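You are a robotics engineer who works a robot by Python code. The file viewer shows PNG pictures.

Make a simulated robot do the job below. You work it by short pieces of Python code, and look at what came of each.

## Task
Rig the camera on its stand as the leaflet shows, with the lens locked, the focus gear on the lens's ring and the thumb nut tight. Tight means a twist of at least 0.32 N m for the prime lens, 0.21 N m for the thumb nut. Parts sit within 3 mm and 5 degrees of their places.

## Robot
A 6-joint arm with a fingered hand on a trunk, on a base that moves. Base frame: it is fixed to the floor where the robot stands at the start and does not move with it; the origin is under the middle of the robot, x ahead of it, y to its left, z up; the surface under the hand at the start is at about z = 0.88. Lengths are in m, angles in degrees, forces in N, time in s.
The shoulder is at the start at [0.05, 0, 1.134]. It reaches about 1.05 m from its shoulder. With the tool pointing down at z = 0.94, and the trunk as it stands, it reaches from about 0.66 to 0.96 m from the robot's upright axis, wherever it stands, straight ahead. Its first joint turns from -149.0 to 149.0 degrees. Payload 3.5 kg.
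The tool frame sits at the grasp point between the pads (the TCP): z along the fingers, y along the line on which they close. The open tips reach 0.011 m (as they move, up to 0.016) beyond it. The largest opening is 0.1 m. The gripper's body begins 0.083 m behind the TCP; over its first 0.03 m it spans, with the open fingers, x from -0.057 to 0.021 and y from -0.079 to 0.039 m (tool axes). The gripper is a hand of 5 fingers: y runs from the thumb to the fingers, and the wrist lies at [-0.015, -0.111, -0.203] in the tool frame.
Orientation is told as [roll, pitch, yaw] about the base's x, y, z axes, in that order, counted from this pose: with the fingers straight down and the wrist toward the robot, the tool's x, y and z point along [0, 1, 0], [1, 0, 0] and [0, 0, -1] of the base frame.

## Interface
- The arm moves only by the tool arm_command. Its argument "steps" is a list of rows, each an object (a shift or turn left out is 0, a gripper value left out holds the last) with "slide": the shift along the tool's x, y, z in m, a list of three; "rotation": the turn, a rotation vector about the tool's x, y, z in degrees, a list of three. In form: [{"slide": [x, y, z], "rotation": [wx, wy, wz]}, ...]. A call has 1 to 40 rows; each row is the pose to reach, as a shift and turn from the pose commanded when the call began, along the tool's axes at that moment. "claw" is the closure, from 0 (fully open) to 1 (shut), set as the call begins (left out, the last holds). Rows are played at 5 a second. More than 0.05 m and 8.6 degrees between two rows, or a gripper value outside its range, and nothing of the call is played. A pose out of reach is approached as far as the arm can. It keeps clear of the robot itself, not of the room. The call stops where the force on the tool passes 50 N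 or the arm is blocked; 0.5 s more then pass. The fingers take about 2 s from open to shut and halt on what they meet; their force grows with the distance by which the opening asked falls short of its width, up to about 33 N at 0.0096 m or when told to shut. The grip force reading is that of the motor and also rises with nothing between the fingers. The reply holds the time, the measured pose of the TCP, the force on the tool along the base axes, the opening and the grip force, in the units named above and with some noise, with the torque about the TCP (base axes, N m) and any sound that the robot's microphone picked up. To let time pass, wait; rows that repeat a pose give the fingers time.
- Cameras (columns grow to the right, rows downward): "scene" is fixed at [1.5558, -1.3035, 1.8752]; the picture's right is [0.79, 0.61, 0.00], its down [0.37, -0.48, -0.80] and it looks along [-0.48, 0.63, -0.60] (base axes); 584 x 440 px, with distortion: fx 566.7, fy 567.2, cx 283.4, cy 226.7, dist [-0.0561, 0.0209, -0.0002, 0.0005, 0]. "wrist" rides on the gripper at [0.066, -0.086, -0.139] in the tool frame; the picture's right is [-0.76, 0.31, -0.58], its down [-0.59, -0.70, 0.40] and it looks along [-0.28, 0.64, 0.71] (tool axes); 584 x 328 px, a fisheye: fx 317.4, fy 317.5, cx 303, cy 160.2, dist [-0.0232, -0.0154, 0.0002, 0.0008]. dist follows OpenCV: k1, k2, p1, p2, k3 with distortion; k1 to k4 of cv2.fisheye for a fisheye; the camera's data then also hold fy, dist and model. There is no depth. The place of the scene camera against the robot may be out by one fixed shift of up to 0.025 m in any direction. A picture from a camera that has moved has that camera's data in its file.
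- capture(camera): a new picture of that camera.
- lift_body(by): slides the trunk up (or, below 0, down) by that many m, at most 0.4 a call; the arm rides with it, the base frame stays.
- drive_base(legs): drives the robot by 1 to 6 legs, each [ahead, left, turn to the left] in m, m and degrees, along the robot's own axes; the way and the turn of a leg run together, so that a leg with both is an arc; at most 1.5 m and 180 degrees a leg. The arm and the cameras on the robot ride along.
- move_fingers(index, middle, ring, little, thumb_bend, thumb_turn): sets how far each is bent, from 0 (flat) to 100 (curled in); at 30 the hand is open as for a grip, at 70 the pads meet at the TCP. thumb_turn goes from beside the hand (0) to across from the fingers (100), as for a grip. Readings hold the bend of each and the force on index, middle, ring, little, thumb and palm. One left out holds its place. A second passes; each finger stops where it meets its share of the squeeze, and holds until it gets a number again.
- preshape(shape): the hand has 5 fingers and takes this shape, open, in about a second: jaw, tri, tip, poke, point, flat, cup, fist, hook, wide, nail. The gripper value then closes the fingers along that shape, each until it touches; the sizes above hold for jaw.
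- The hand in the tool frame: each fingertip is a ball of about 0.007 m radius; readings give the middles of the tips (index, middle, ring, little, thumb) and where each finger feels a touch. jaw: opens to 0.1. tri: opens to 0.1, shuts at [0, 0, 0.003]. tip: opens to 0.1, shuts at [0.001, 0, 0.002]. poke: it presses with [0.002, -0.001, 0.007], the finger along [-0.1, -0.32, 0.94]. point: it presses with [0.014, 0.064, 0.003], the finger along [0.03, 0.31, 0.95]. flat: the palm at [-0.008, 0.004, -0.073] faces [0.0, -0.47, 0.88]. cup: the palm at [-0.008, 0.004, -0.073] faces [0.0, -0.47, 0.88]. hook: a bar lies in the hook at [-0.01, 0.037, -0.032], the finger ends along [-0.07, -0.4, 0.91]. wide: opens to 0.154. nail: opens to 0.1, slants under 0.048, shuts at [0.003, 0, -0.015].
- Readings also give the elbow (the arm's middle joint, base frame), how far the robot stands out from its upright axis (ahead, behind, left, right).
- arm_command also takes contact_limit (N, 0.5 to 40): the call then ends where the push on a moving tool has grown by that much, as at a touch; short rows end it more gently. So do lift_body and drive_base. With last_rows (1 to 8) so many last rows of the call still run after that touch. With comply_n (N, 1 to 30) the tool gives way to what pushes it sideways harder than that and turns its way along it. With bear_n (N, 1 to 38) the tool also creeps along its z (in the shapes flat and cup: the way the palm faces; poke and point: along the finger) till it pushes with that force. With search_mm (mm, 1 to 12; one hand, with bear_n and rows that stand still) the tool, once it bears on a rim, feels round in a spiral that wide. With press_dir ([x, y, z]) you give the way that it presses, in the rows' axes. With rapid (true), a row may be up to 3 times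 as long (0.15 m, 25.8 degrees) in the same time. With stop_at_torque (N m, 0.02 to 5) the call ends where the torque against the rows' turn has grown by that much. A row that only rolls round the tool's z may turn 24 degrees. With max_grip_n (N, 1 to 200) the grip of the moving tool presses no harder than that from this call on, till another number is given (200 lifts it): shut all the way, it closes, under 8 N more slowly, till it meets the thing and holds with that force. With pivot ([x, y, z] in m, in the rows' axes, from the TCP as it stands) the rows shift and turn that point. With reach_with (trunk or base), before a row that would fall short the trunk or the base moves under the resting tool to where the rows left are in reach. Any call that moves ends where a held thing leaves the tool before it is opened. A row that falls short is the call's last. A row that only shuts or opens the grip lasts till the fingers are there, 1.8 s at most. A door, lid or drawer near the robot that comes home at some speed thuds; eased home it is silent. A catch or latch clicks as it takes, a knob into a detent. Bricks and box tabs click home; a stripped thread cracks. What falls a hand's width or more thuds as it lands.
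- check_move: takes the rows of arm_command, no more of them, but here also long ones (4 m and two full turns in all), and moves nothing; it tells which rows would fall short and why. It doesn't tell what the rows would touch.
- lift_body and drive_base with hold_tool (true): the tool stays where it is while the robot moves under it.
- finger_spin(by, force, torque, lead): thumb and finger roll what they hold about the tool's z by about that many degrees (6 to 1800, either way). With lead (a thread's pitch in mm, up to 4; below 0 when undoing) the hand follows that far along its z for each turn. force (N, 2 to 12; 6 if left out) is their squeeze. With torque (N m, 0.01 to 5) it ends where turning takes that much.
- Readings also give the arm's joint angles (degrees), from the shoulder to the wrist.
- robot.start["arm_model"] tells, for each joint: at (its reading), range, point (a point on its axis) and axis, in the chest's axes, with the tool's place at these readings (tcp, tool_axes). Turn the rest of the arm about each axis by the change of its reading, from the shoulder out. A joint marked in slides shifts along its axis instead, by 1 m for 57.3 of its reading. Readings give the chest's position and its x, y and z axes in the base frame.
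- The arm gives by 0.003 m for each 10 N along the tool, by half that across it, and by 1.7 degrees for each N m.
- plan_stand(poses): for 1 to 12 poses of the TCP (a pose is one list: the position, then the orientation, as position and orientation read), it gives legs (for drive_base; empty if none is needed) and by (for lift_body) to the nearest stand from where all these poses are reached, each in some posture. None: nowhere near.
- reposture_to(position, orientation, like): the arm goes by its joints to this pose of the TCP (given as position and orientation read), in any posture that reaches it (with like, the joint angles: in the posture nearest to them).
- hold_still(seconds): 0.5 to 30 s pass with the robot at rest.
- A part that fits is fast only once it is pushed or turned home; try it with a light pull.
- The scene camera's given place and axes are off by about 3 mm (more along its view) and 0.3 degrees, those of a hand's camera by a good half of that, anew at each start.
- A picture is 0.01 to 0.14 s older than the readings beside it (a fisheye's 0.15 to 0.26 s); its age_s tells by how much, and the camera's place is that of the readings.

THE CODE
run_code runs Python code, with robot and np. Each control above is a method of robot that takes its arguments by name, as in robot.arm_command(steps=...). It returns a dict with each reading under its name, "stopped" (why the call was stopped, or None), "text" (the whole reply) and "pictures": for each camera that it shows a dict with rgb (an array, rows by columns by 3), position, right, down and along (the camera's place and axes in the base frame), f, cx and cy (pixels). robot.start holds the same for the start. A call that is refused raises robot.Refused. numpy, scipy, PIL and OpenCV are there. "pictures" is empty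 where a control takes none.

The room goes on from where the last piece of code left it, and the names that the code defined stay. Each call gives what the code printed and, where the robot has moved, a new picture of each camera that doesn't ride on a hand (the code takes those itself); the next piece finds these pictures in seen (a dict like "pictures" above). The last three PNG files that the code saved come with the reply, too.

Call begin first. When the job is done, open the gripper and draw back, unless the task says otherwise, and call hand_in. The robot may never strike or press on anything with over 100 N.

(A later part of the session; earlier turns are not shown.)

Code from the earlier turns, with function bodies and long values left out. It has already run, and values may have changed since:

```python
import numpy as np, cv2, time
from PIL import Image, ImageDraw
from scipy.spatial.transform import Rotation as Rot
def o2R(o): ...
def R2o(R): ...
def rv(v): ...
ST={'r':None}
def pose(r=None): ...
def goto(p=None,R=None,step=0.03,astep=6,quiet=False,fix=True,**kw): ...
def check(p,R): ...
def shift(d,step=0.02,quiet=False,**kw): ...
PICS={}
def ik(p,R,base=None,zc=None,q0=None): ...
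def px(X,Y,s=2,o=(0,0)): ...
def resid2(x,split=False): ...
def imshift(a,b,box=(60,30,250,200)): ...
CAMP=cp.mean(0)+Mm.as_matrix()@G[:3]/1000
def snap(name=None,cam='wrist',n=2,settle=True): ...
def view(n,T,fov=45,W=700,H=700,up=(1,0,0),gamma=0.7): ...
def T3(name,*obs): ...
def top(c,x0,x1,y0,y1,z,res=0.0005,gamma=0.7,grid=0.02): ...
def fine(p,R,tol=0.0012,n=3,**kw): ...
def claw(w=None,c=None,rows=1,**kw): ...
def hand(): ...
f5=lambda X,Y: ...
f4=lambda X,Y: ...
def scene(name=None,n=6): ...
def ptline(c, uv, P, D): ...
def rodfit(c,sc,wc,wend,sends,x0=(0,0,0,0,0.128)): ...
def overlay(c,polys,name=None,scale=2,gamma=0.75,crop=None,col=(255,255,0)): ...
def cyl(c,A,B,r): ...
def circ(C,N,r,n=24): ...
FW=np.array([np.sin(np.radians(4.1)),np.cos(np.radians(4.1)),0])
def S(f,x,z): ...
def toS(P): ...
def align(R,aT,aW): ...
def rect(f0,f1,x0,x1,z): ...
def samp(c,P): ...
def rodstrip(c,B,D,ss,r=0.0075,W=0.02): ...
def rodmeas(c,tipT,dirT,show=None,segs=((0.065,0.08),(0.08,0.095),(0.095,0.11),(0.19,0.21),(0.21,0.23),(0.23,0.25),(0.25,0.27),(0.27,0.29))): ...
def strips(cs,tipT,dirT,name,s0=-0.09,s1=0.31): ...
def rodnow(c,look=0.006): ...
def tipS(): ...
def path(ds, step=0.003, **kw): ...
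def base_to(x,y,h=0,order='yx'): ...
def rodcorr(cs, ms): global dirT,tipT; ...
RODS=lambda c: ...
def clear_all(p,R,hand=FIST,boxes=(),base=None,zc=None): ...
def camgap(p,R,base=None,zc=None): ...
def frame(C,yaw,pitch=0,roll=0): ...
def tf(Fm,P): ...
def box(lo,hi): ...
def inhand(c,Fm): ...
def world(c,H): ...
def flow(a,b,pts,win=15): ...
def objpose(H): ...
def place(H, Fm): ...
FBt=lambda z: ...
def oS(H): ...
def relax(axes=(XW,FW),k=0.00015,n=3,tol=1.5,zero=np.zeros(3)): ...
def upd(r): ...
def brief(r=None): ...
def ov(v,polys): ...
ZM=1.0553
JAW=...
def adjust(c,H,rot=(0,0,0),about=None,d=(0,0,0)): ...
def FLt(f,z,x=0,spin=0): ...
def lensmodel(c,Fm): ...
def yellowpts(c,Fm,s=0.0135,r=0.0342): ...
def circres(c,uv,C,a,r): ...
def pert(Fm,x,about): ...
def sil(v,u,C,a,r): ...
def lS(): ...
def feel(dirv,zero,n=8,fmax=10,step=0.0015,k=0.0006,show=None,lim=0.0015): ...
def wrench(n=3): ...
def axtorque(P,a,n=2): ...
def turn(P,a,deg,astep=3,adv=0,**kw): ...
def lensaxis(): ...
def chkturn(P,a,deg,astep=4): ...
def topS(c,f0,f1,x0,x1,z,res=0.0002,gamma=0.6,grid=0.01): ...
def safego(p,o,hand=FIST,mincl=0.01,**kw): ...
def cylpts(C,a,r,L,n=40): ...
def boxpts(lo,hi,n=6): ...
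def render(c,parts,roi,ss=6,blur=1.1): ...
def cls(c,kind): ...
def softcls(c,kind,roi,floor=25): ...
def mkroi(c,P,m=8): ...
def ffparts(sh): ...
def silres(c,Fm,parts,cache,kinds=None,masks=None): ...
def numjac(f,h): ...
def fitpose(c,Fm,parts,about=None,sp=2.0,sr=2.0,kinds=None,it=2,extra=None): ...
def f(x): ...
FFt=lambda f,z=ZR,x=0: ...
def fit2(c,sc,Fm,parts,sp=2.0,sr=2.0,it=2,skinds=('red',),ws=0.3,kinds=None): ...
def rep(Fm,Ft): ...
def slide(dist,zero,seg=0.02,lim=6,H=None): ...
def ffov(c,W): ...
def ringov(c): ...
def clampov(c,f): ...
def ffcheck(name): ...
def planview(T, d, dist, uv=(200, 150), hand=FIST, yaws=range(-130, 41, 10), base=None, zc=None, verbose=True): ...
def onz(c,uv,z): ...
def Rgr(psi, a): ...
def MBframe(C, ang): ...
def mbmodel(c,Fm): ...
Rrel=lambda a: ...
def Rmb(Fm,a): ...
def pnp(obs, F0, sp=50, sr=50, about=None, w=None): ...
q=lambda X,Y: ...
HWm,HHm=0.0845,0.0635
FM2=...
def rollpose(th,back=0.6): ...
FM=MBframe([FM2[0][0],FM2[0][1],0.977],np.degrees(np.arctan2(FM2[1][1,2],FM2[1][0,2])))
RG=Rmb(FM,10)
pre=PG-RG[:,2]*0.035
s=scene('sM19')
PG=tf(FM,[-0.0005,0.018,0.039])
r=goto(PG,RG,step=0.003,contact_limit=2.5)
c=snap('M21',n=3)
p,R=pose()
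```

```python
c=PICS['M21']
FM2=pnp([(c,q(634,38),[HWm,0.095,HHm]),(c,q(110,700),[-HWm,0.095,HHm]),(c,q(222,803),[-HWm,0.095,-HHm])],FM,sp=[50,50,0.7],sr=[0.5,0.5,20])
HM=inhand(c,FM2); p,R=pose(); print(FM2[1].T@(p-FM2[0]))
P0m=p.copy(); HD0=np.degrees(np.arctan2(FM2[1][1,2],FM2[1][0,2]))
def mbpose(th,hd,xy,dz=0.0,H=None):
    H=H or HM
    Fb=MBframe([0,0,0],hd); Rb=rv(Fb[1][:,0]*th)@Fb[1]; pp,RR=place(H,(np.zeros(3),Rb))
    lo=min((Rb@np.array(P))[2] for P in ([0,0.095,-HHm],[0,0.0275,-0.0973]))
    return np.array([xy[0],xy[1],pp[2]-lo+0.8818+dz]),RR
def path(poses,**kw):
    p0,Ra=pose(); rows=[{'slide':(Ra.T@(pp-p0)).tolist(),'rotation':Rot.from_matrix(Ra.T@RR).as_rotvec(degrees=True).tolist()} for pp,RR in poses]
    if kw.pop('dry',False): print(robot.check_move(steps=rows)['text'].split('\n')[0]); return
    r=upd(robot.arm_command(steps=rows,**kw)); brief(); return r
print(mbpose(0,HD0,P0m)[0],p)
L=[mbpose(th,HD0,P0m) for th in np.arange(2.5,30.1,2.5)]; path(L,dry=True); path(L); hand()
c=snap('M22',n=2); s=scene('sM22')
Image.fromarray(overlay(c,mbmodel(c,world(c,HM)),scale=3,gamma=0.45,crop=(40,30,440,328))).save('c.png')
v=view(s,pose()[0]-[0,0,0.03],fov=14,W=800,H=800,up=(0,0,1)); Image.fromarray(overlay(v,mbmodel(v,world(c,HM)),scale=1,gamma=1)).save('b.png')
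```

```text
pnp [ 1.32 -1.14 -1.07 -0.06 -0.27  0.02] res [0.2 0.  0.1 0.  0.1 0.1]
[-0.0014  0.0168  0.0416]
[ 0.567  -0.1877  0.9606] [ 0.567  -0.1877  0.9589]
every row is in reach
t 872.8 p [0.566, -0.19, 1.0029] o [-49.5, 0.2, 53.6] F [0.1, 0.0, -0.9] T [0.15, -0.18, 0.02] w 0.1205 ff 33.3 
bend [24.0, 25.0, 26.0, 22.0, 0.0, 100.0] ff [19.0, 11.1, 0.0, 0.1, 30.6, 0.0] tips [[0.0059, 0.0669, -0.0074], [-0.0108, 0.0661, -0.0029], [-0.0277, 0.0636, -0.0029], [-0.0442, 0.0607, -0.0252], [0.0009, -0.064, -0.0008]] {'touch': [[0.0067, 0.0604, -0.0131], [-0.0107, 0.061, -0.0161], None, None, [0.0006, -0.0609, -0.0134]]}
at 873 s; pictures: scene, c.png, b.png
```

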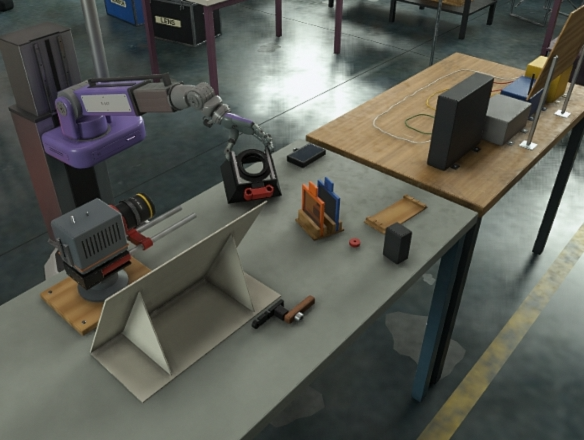

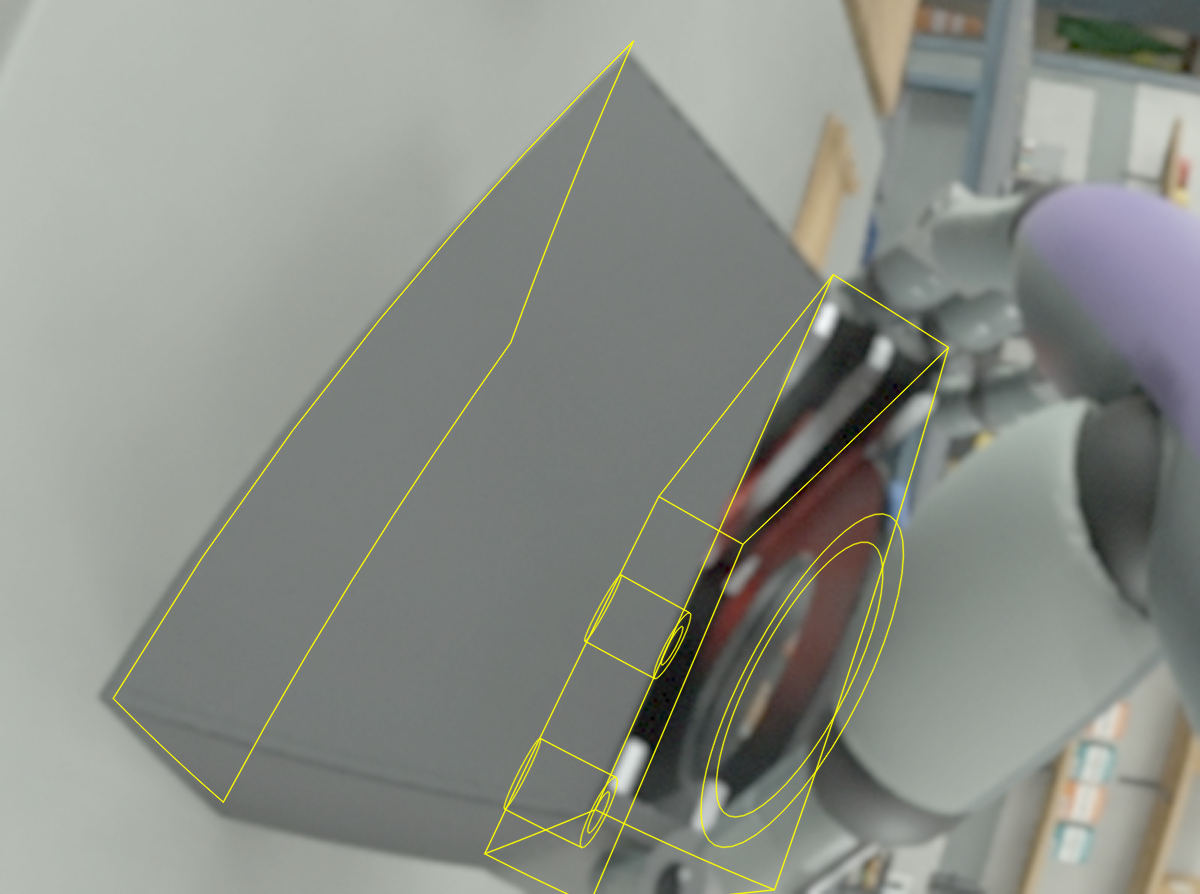

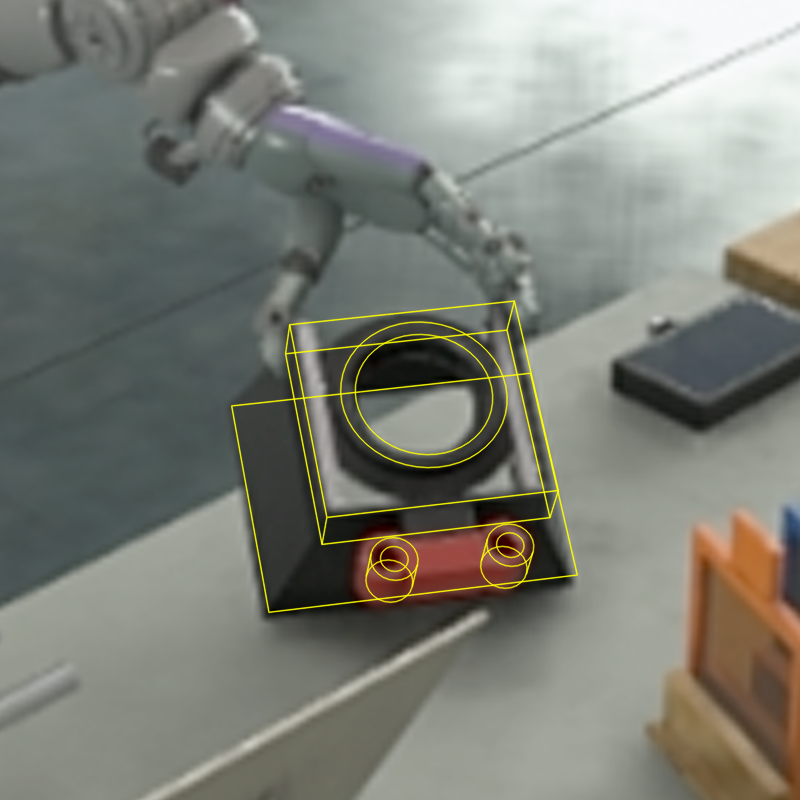

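```python
L=[mbpose(th,hd,P0m,dz=0.001) for th,hd in zip(np.linspace(33,60,12),np.linspace(HD0-2,HD0-30,12))]; path(L,dry=True); path(L); hand()
c=snap('M23',n=2); s=scene('sM23')
Image.fromarray(overlay(c,mbmodel(c,world(c,HM)),scale=3,gamma=0.45,crop=(20,30,420,328))).save('c.png')
v=view(s,pose()[0]-[0,0,0.05],fov=14,W=800,H=800,up=(0,0,1)); Image.fromarray(overlay(v,mbmodel(v,world(c,HM)),scale=1,gamma=1)).save('b.png')
```

```text
every row is in reach
t 876.2 p [0.5685, -0.1867, 1.0137] o [-20.0, -0.4, 23.9] F [0.3, -1.7, 3.2] T [0.14, -0.48, -0.09] w 0.1205 ff 33.3 
bend [24.0, 25.0, 26.0, 22.0, 0.0, 100.0] ff [18.8, 12.5, 0.0, 0.0, 31.4, 0.0] tips [[0.0059, 0.0669, -0.0074], [-0.0105, 0.0662, -0.0037], [-0.0277, 0.0636, -0.0029], [-0.0442, 0.0607, -0.0252], [-0.0002, -0.0636, -0.001]] {'touch': [[0.0065, 0.0607, -0.0122], [-0.0103, 0.0608, -0.016], None, None, [-0.002, -0.0606, -0.0123]]}
at 877 s; pictures: scene, c.png, b.png
```

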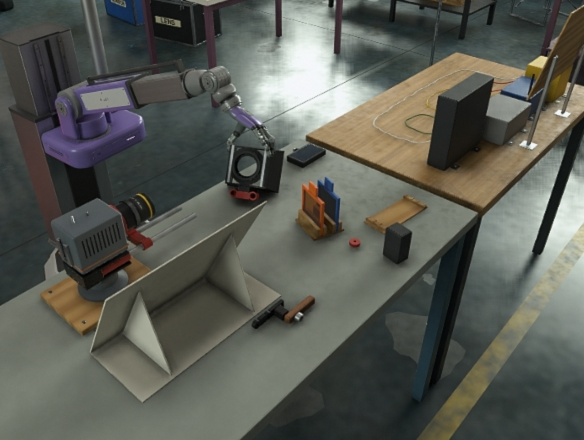

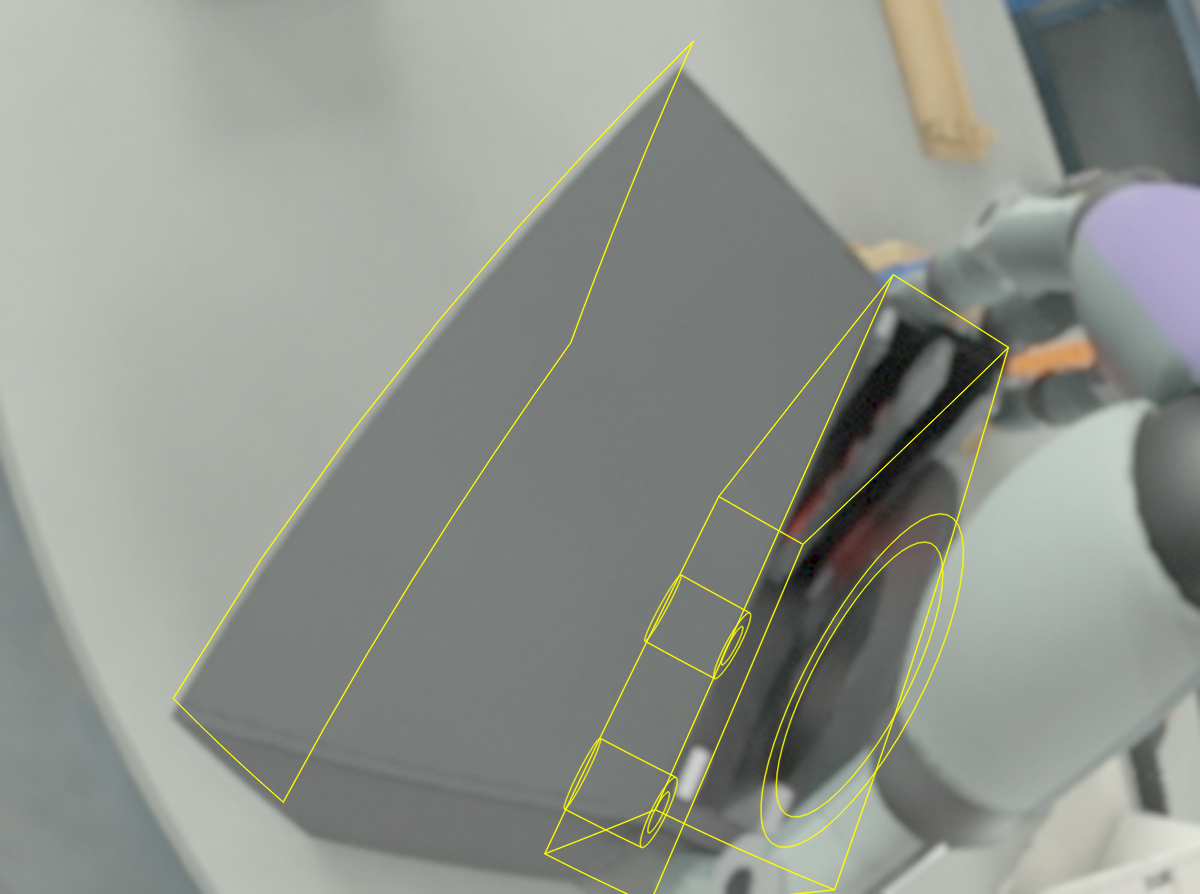

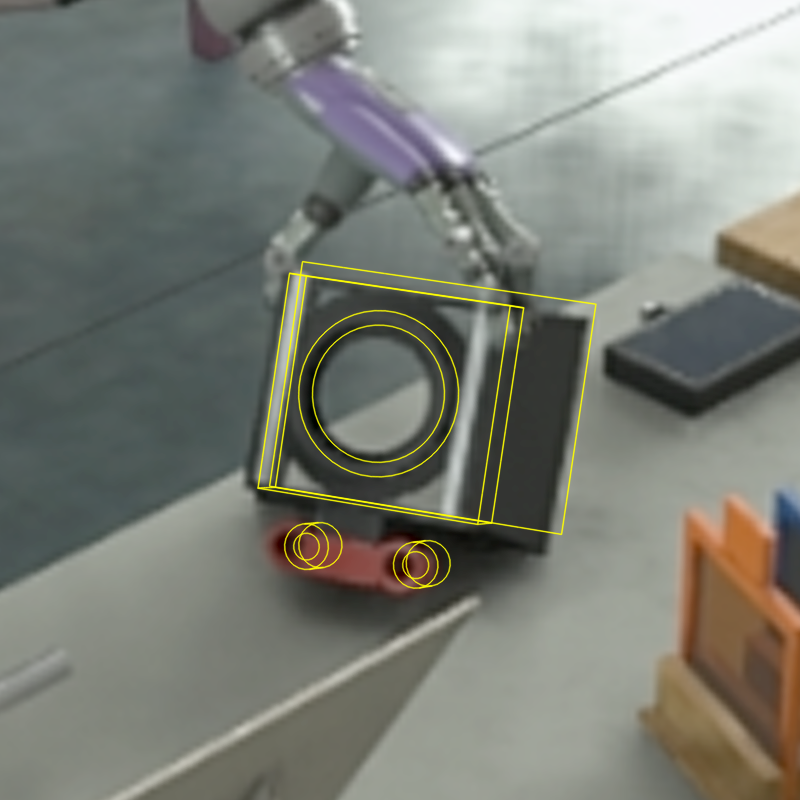

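```python
c=PICS['M23']; q2=lambda X,Y:px(X,Y,3,(20,30))
def hoodobs(c,far,near,nb): return [(c,far,[HWm,0.095,HHm]),(c,near,[-HWm,0.095,HHm]),(c,nb,[-HWm,0.095,-HHm])]
W=pnp(hoodobs(c,q2(680,66),q2(172,714),q2(312,835)),world(c,HM),sp=1.5,sr=5,about=c['tcp'][0])
HM=inhand(c,W); print(W[1].T@(c['tcp'][0]-W[0]), Rot.from_matrix(Rmb(W,0).T@c['tcp'][1]).as_rotvec(degrees=True), 'roll',np.degrees(np.arcsin(W[1][2,2])))
hd=np.degrees(np.arctan2(W[1][1,1],W[1][0,1])); th0=np.degrees(np.arcsin(W[1][2,2]))
L=[mbpose(th,h_,P0m,dz=dz) for th,h_,dz in zip(np.linspace(th0,90,14),np.linspace(hd,85.9,14),np.r_[0.003,0.006,[0.008]*12])]; path(L,dry=True); path(L); hand()
Fm,Tm=wrench(2); print(Fm,Tm)
c=snap('M24',n=3); s=scene('sM24',n=8)
Image.fromarray(overlay(c,mbmodel(c,world(c,HM)),scale=3,gamma=0.45,crop=(20,30,420,328))).save('c.png')
v=view(s,pose()[0]-[0,0,0.06],fov=12,W=800,H=800,up=(0,0,1)); Image.fromarray(np.hstack([v['rgb'],overlay(v,mbmodel(v,world(c,HM)),scale=1,gamma=1)])).save('b.png')
```

```text
pnp [-0.98 -1.71  0.21 -4.58 -1.39 -0.49] res [-0.1 -0.1  0.1 -0.1 -0.   0. ]
[-0.0004  0.0173  0.042 ] [-0.6319 15.1416 -0.3778] roll 54.7879483254397
every row is in reach
t 879.9 p [0.5694, -0.1878, 1.0279] o [15.2, 0.0, -3.6] F [-0.3, 0.7, -2.8] T [-0.08, 0.02, 0.02] w 0.1198 ff 32.6 
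bend [25.0, 25.0, 26.0, 22.0, 0.0, 100.0] ff [17.8, 12.4, 0.1, 0.2, 31.0, 0.0] tips [[0.0072, 0.0661, -0.0064], [-0.0112, 0.0657, -0.0014], [-0.0277, 0.0636, -0.0029], [-0.0442, 0.0607, -0.0252], [-0.0011, -0.0658, -0.0009]] {'touch': [[0.0073, 0.0619, -0.0111], [-0.0113, 0.0607, -0.0085], None, None, [-0.001, -0.0618, -0.0109]]}
[ 0.13  0.15 -3.38] [-0.065 -0.005  0.   ]
at 881 s; pictures: scene, c.png, b.png
```

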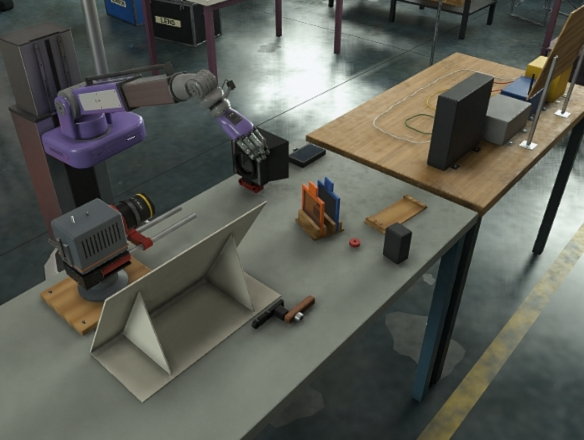

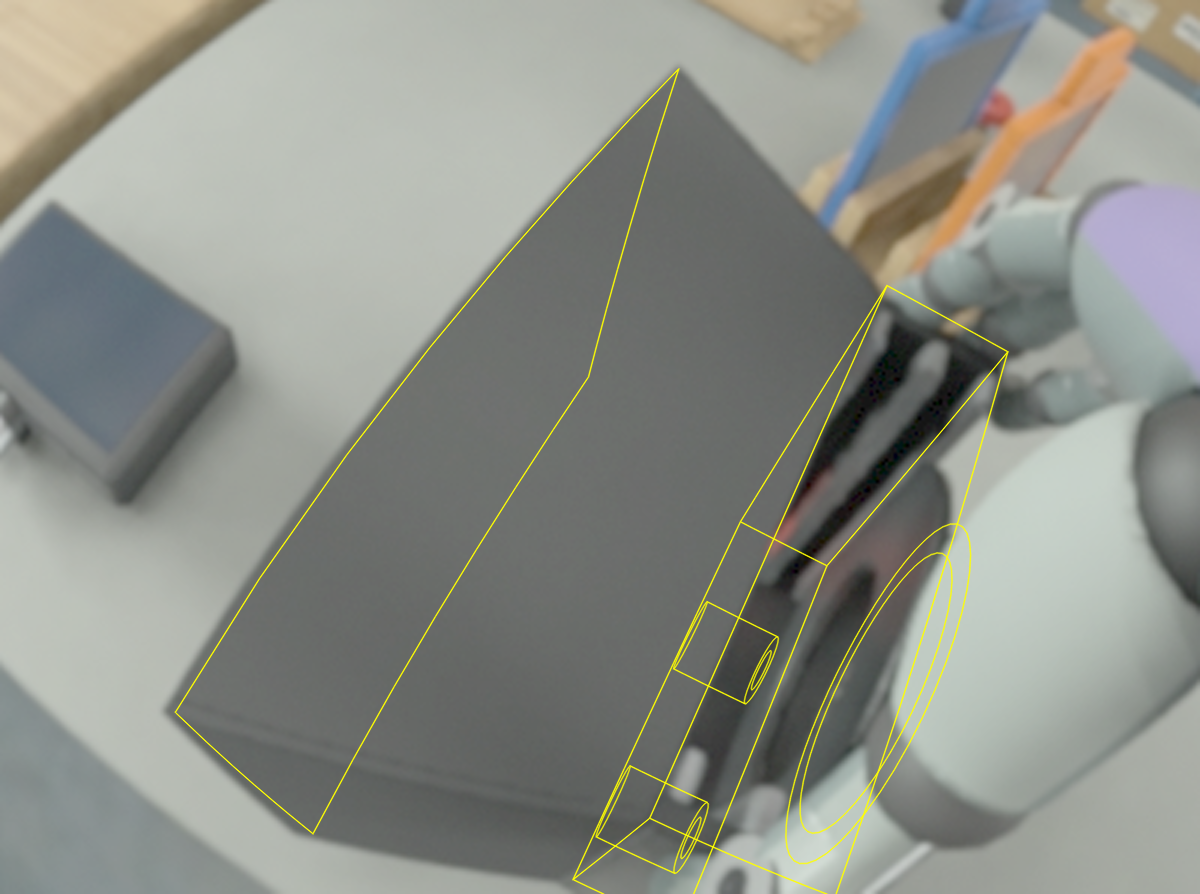

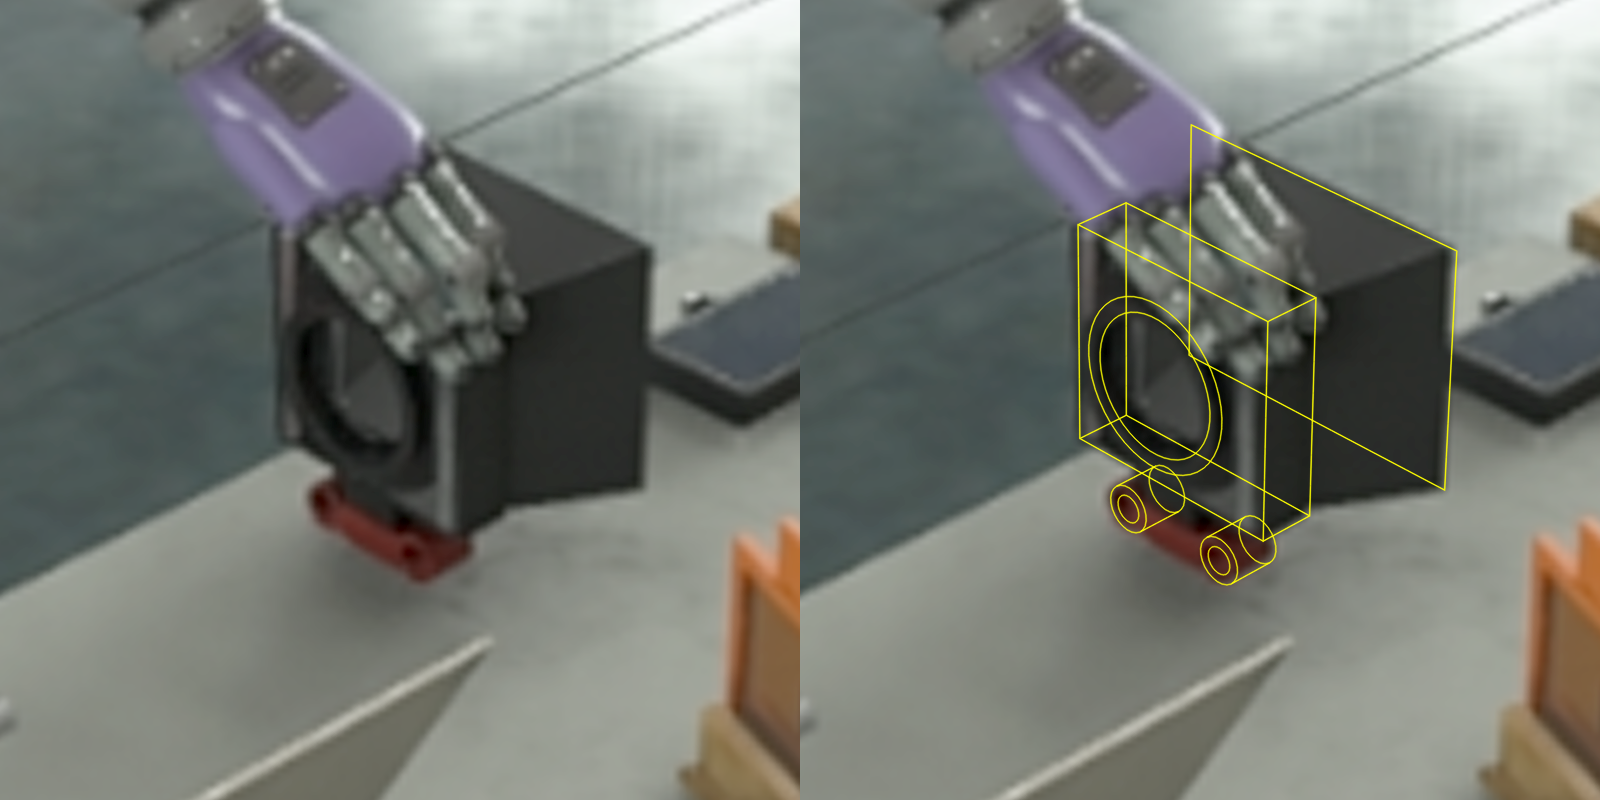

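```python
c=PICS['M24']
W=pnp(hoodobs(c,q2(679,66),q2(163,712),q2(304,835)),world(c,HM),sp=1.5,sr=3,about=c['tcp'][0]); HM=inhand(c,W)
MBt=lambda f,x=0,z=0: frame(S(f,x,ZM+z),-4.1)
r=upd(robot.lift_body(by=0.08)); brief()
r=upd(robot.drive_base(legs=[[0.0,-0.17,0]])); brief(); print(r['robot x, y, heading'],r['chest position'])
pp,RR=place(HM,MBt(0.315)); print(pp,R2o(RR),ik(pp,RR),ik(pp-FW*0.15,RR))
goto(pp,RR,step=0.015,contact_limit=4); fine(pp,RR); hand()
c=snap('M25',n=3); s=scene('sM25',n=10)
Image.fromarray(overlay(c,mbmodel(c,world(c,HM))+RODS(c),scale=3,gamma=0.45,crop=(20,30,420,328))).save('c.png')
v=view(s,S(0.29,0,1.0),fov=9,W=800,H=800,up=(0,0,1),gamma=0.6); Image.fromarray(np.hstack([v['rgb'],overlay(v,mbmodel(v,world(c,HM))+RODS(v),scale=1,gamma=1)])).save('b.png')
```

```text
pnp [-1.11  0.63  0.27  0.37  0.25 -0.3 ] res [-0.  -0.   0.1 -0.  -0.  -0. ]
t 883.0 p [0.5684, -0.1885, 1.108] o [15.1, 0.0, -3.6] F [-0.1, -0.7, -4.7] T [-0.09, -0.02, 0.01] w 0.1197 ff 33.1 
t 884.8 p [0.568, -0.3599, 1.1074] o [15.1, 0.1, -3.5] F [-0.1, 0.4, -3.9] T [-0.06, -0.04, -0.02] w 0.1197 ff 32.9 
[-0.2685, -0.3935, 0.6] [-0.2643, -0.3992, 1.0653]
[ 0.5905 -0.4293  1.097 ] [14.7853 -0.9452 -3.5116] (array([  8.3, 107.6,   0. ,  14.5,  15.2, -70.2,   0.3]), True) (array([ 20.3, 107. ,   0. ,  15.8,  22.4, -73.4, -11.2]), True)
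t 888.1 p [0.5916, -0.4291, 1.0964] o [14.8, -1.2, -3.4] F [0.1, -0.8, -3.7] T [-0.05, 0.02, 0.01] w 0.1199 ff 32.8 
t 889.7 p [0.5913, -0.4296, 1.097] o [14.5, -1.4, -3.4] F [-0.6, -0.1, -3.0] T [0.0, 0.0, 0.03] w 0.1199 ff 33.1 
bend [25.0, 26.0, 26.0, 22.0, 0.0, 100.0] ff [18.6, 12.1, 0.0, 0.1, 31.5, 0.1] tips [[0.0058, 0.0657, -0.007], [-0.0108, 0.0646, -0.0017], [-0.0277, 0.0636, -0.0029], [-0.0442, 0.0607, -0.0252], [0.0002, -0.065, -0.0024]] {'touch': [[0.0058, 0.0604, -0.01], [-0.0113, 0.0599, -0.0095], None, None, [-0.0007, -0.061, -0.0102]]}
at 890 s; pictures: scene, c.png, b.png
```

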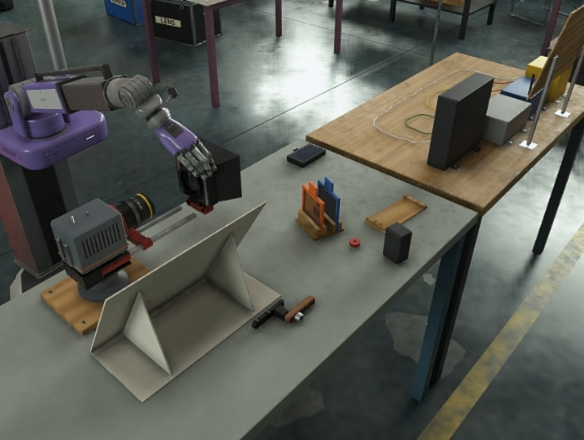

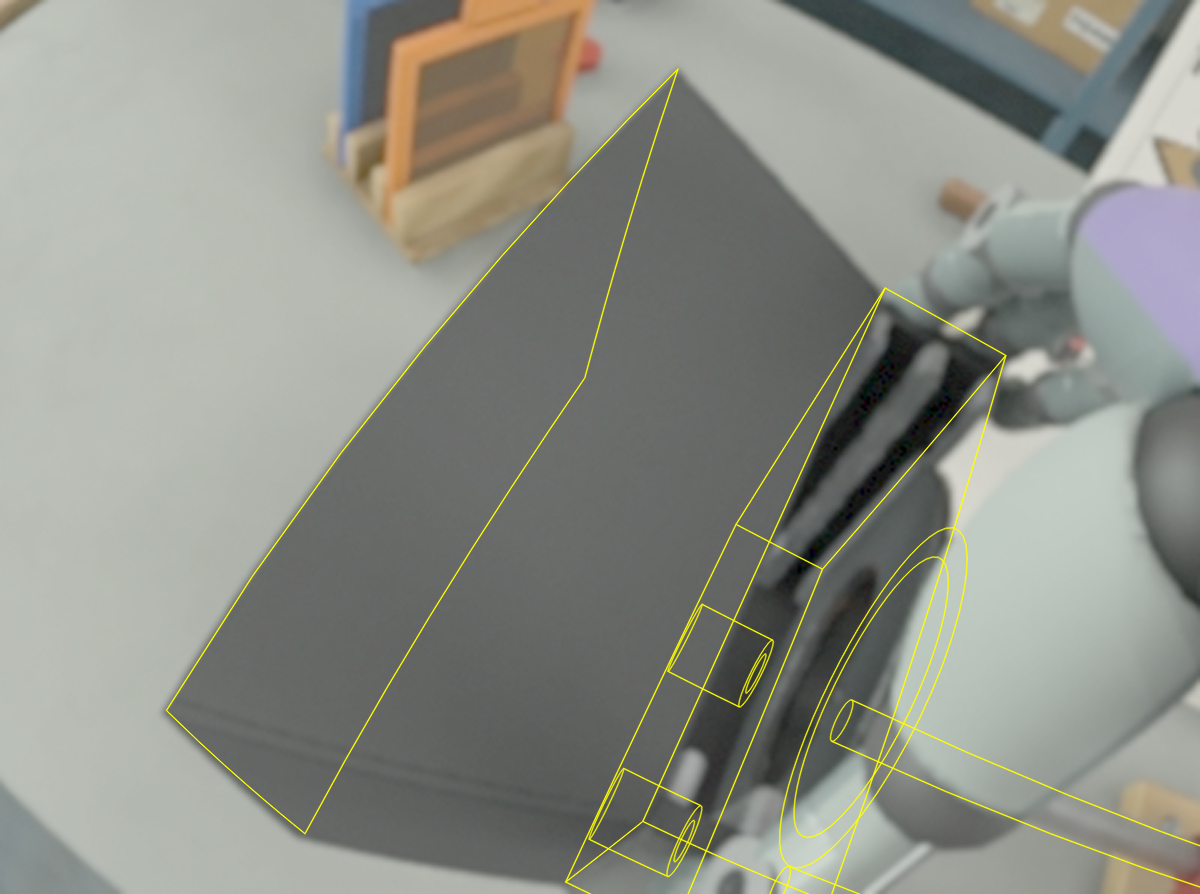

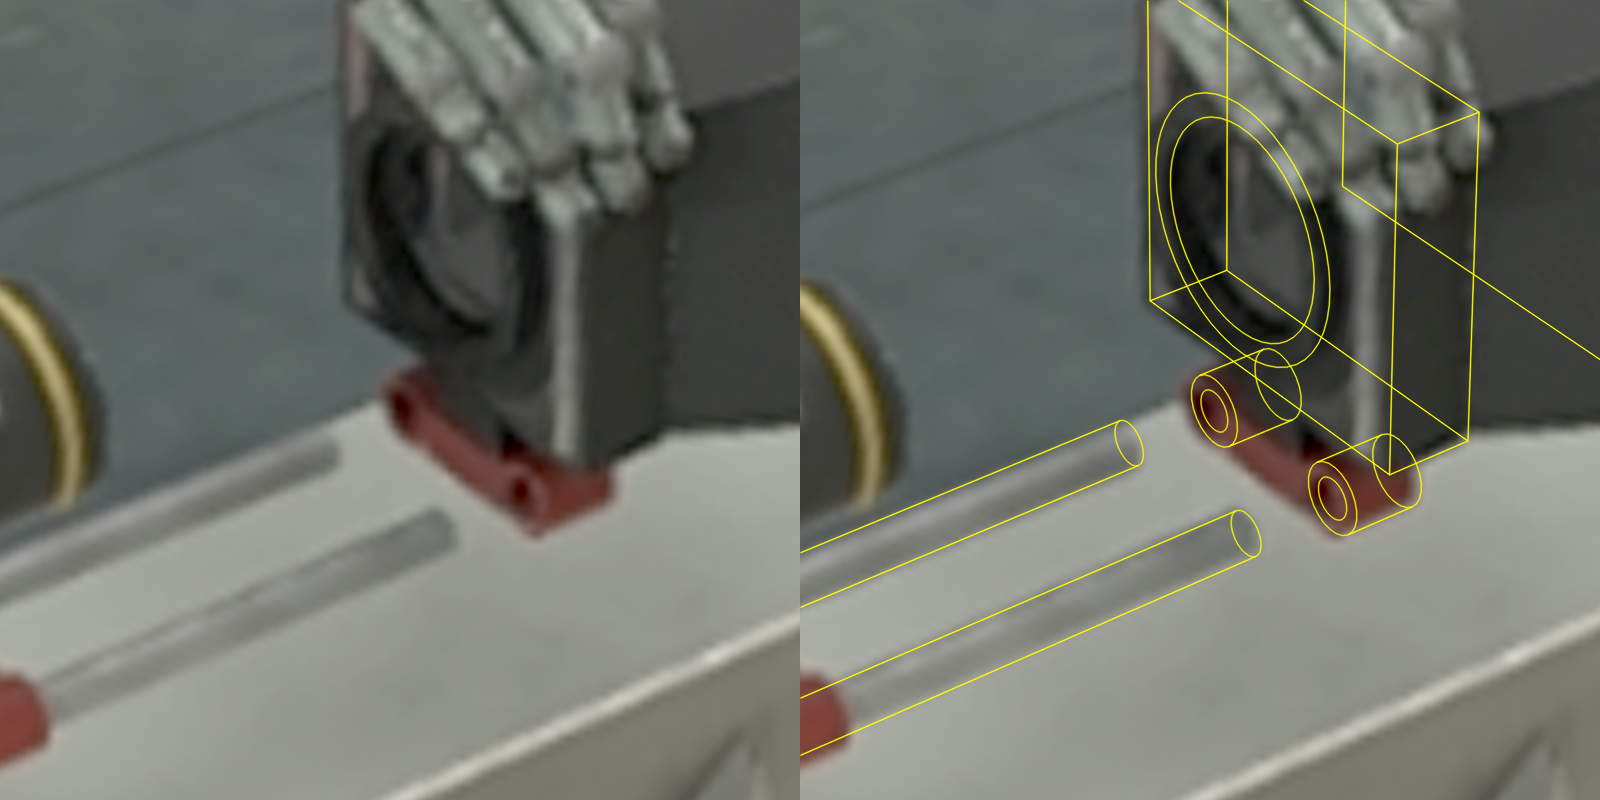

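```python
c=PICS['M25']
Image.fromarray(overlay(c,RODS(c)+ringov(c)+clampov(c,0.135),scale=4,gamma=0.6,crop=(330,170,584,328))).save('a.png')
Image.fromarray(overlay(c,[],scale=2,gamma=0.6)).save('c.png')
s=PICS['sM25']; v=view(s,S(0.295,0,0.972),fov=4.5,W=900,H=900,up=(0,0,1),gamma=0.6)
g=cv2.cvtColor(v['rgb'],cv2.COLOR_RGB2GRAY); g=np.clip((g.astype(float)-40)*1.8,0,255).astype(np.uint8); v['rgb']=np.dstack([g]*3)
Image.fromarray(np.hstack([v['rgb'],overlay(v,mbmodel(v,world(c,HM))+RODS(v),scale=1,gamma=1)])).save('b.png')
print(c['tcp'][0], toS(world(c,HM)[0]))
```

```text
[ 0.5913 -0.4297  1.0971] [0.3145 0.0011 1.0554]
at 890 s; pictures: a.png, c.png, b.png
```

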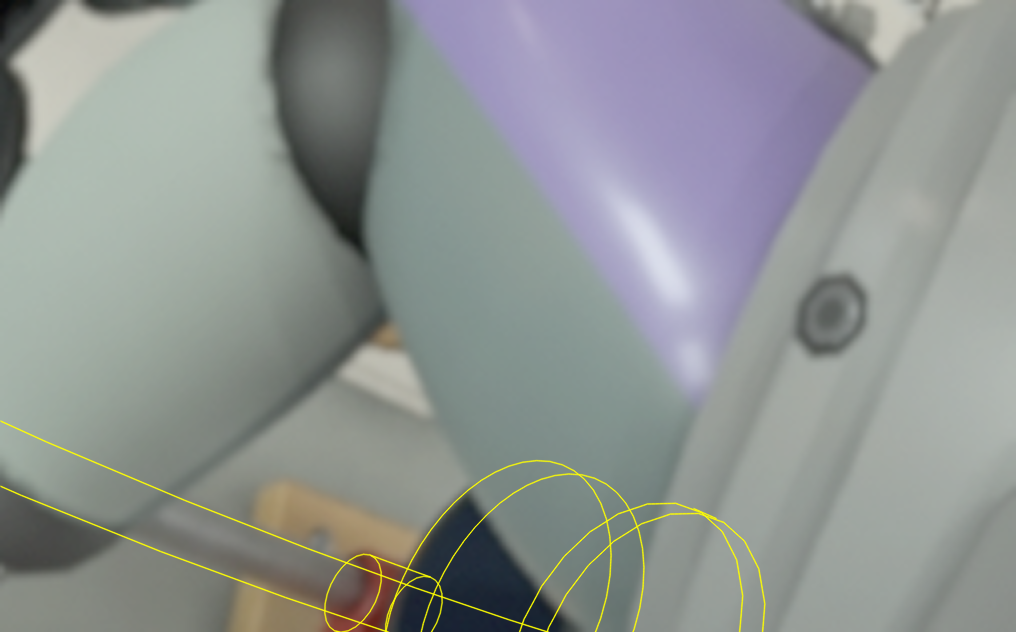

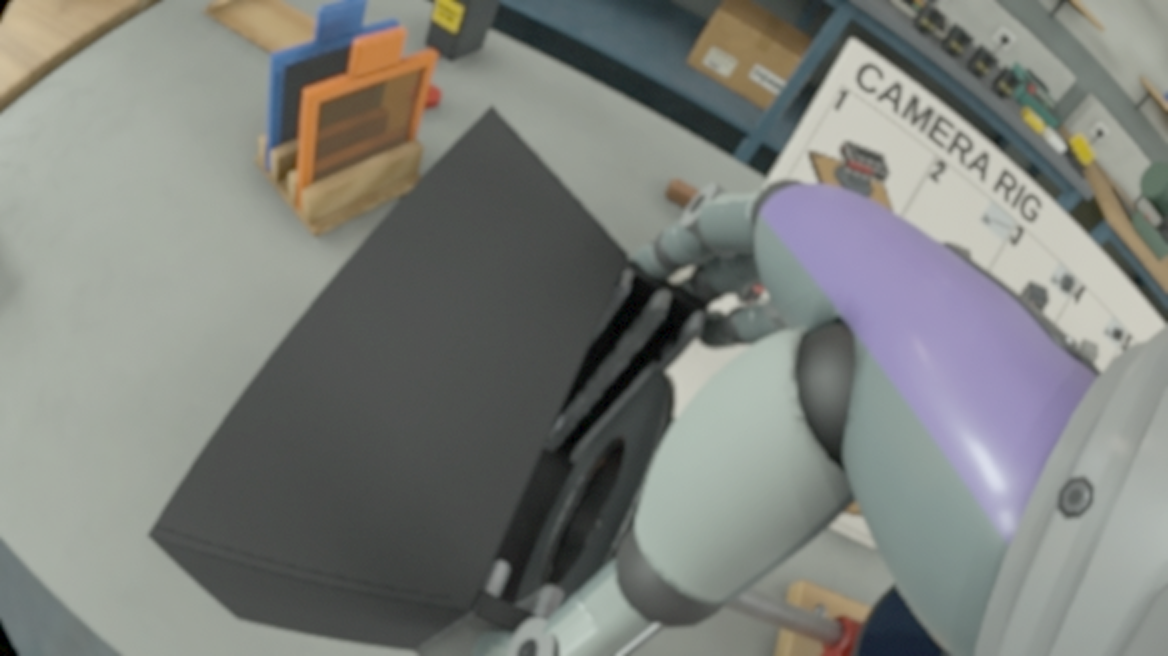

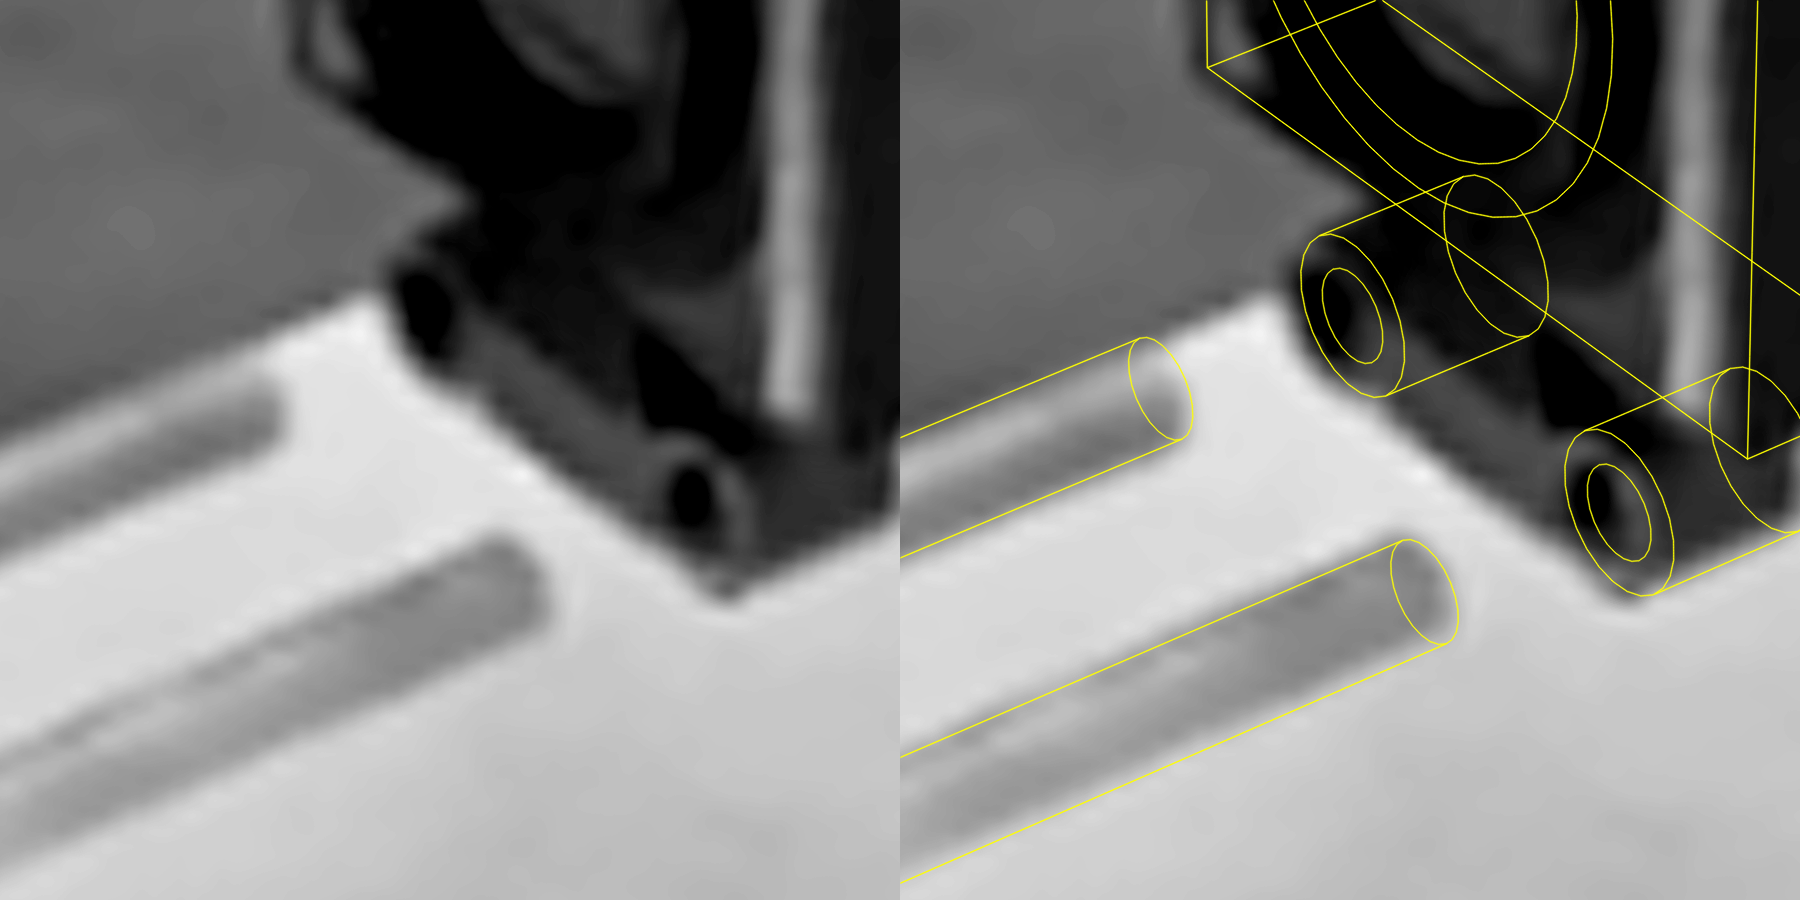

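```python
def mblook(name,f,n=8):
    c=snap(name,n=2,settle=False); s=scene('s'+name,n=n); W=world(c,HM); rep(W,MBt(f))
    v=view(s,S(0.288,0,0.972),fov=4.5,W=900,H=900,up=(0,0,1),gamma=0.6)
    g=cv2.cvtColor(v['rgb'],cv2.COLOR_RGB2GRAY); g=np.clip((g.astype(float)-25)*1.6,0,255).astype(np.uint8); v['rgb']=np.dstack([g]*3)
    Image.fromarray(np.hstack([v['rgb'],overlay(v,mbmodel(v,W)+RODS(v),scale=1,gamma=1)])).save('b.png')
    Image.fromarray(overlay(c,mbmodel(c,W)+RODS(c)+ringov(c),scale=3,gamma=0.45,crop=(20,30,520,328))).save('c.png')
pp,RR=place(HM,MBt(0.290,0.001,0)); goto(pp,RR,step=0.006,contact_limit=3); fine(pp,RR,tol=0.001,n=2)
Fm0,Tm0=wrench(2); print(Fm0,Tm0)
mblook('M26',0.290)
```

```text
t 891.9 p [0.5881, -0.4545, 1.0967] o [14.9, -1.0, -3.4] F [0.7, 0.2, -2.4] T [-0.06, 0.0, -0.01] w 0.1199 ff 32.8 
t 892.8 p [0.5909, -0.4548, 1.0997] o [14.7, -0.9, -3.9] F [0.6, 0.0, -3.6] T [-0.04, 0.0, -0.02] w 0.1199 ff 32.7 
[ 0.045  0.02  -3.505] [-0.04  -0.02   0.015]
offset in stand axes (f,x,z) mm [-0.2  1.8  2.7] rot (about x,f,z) [-0.1   0.04 -0.4 ]
at 894 s; pictures: scene, b.png, c.png
```

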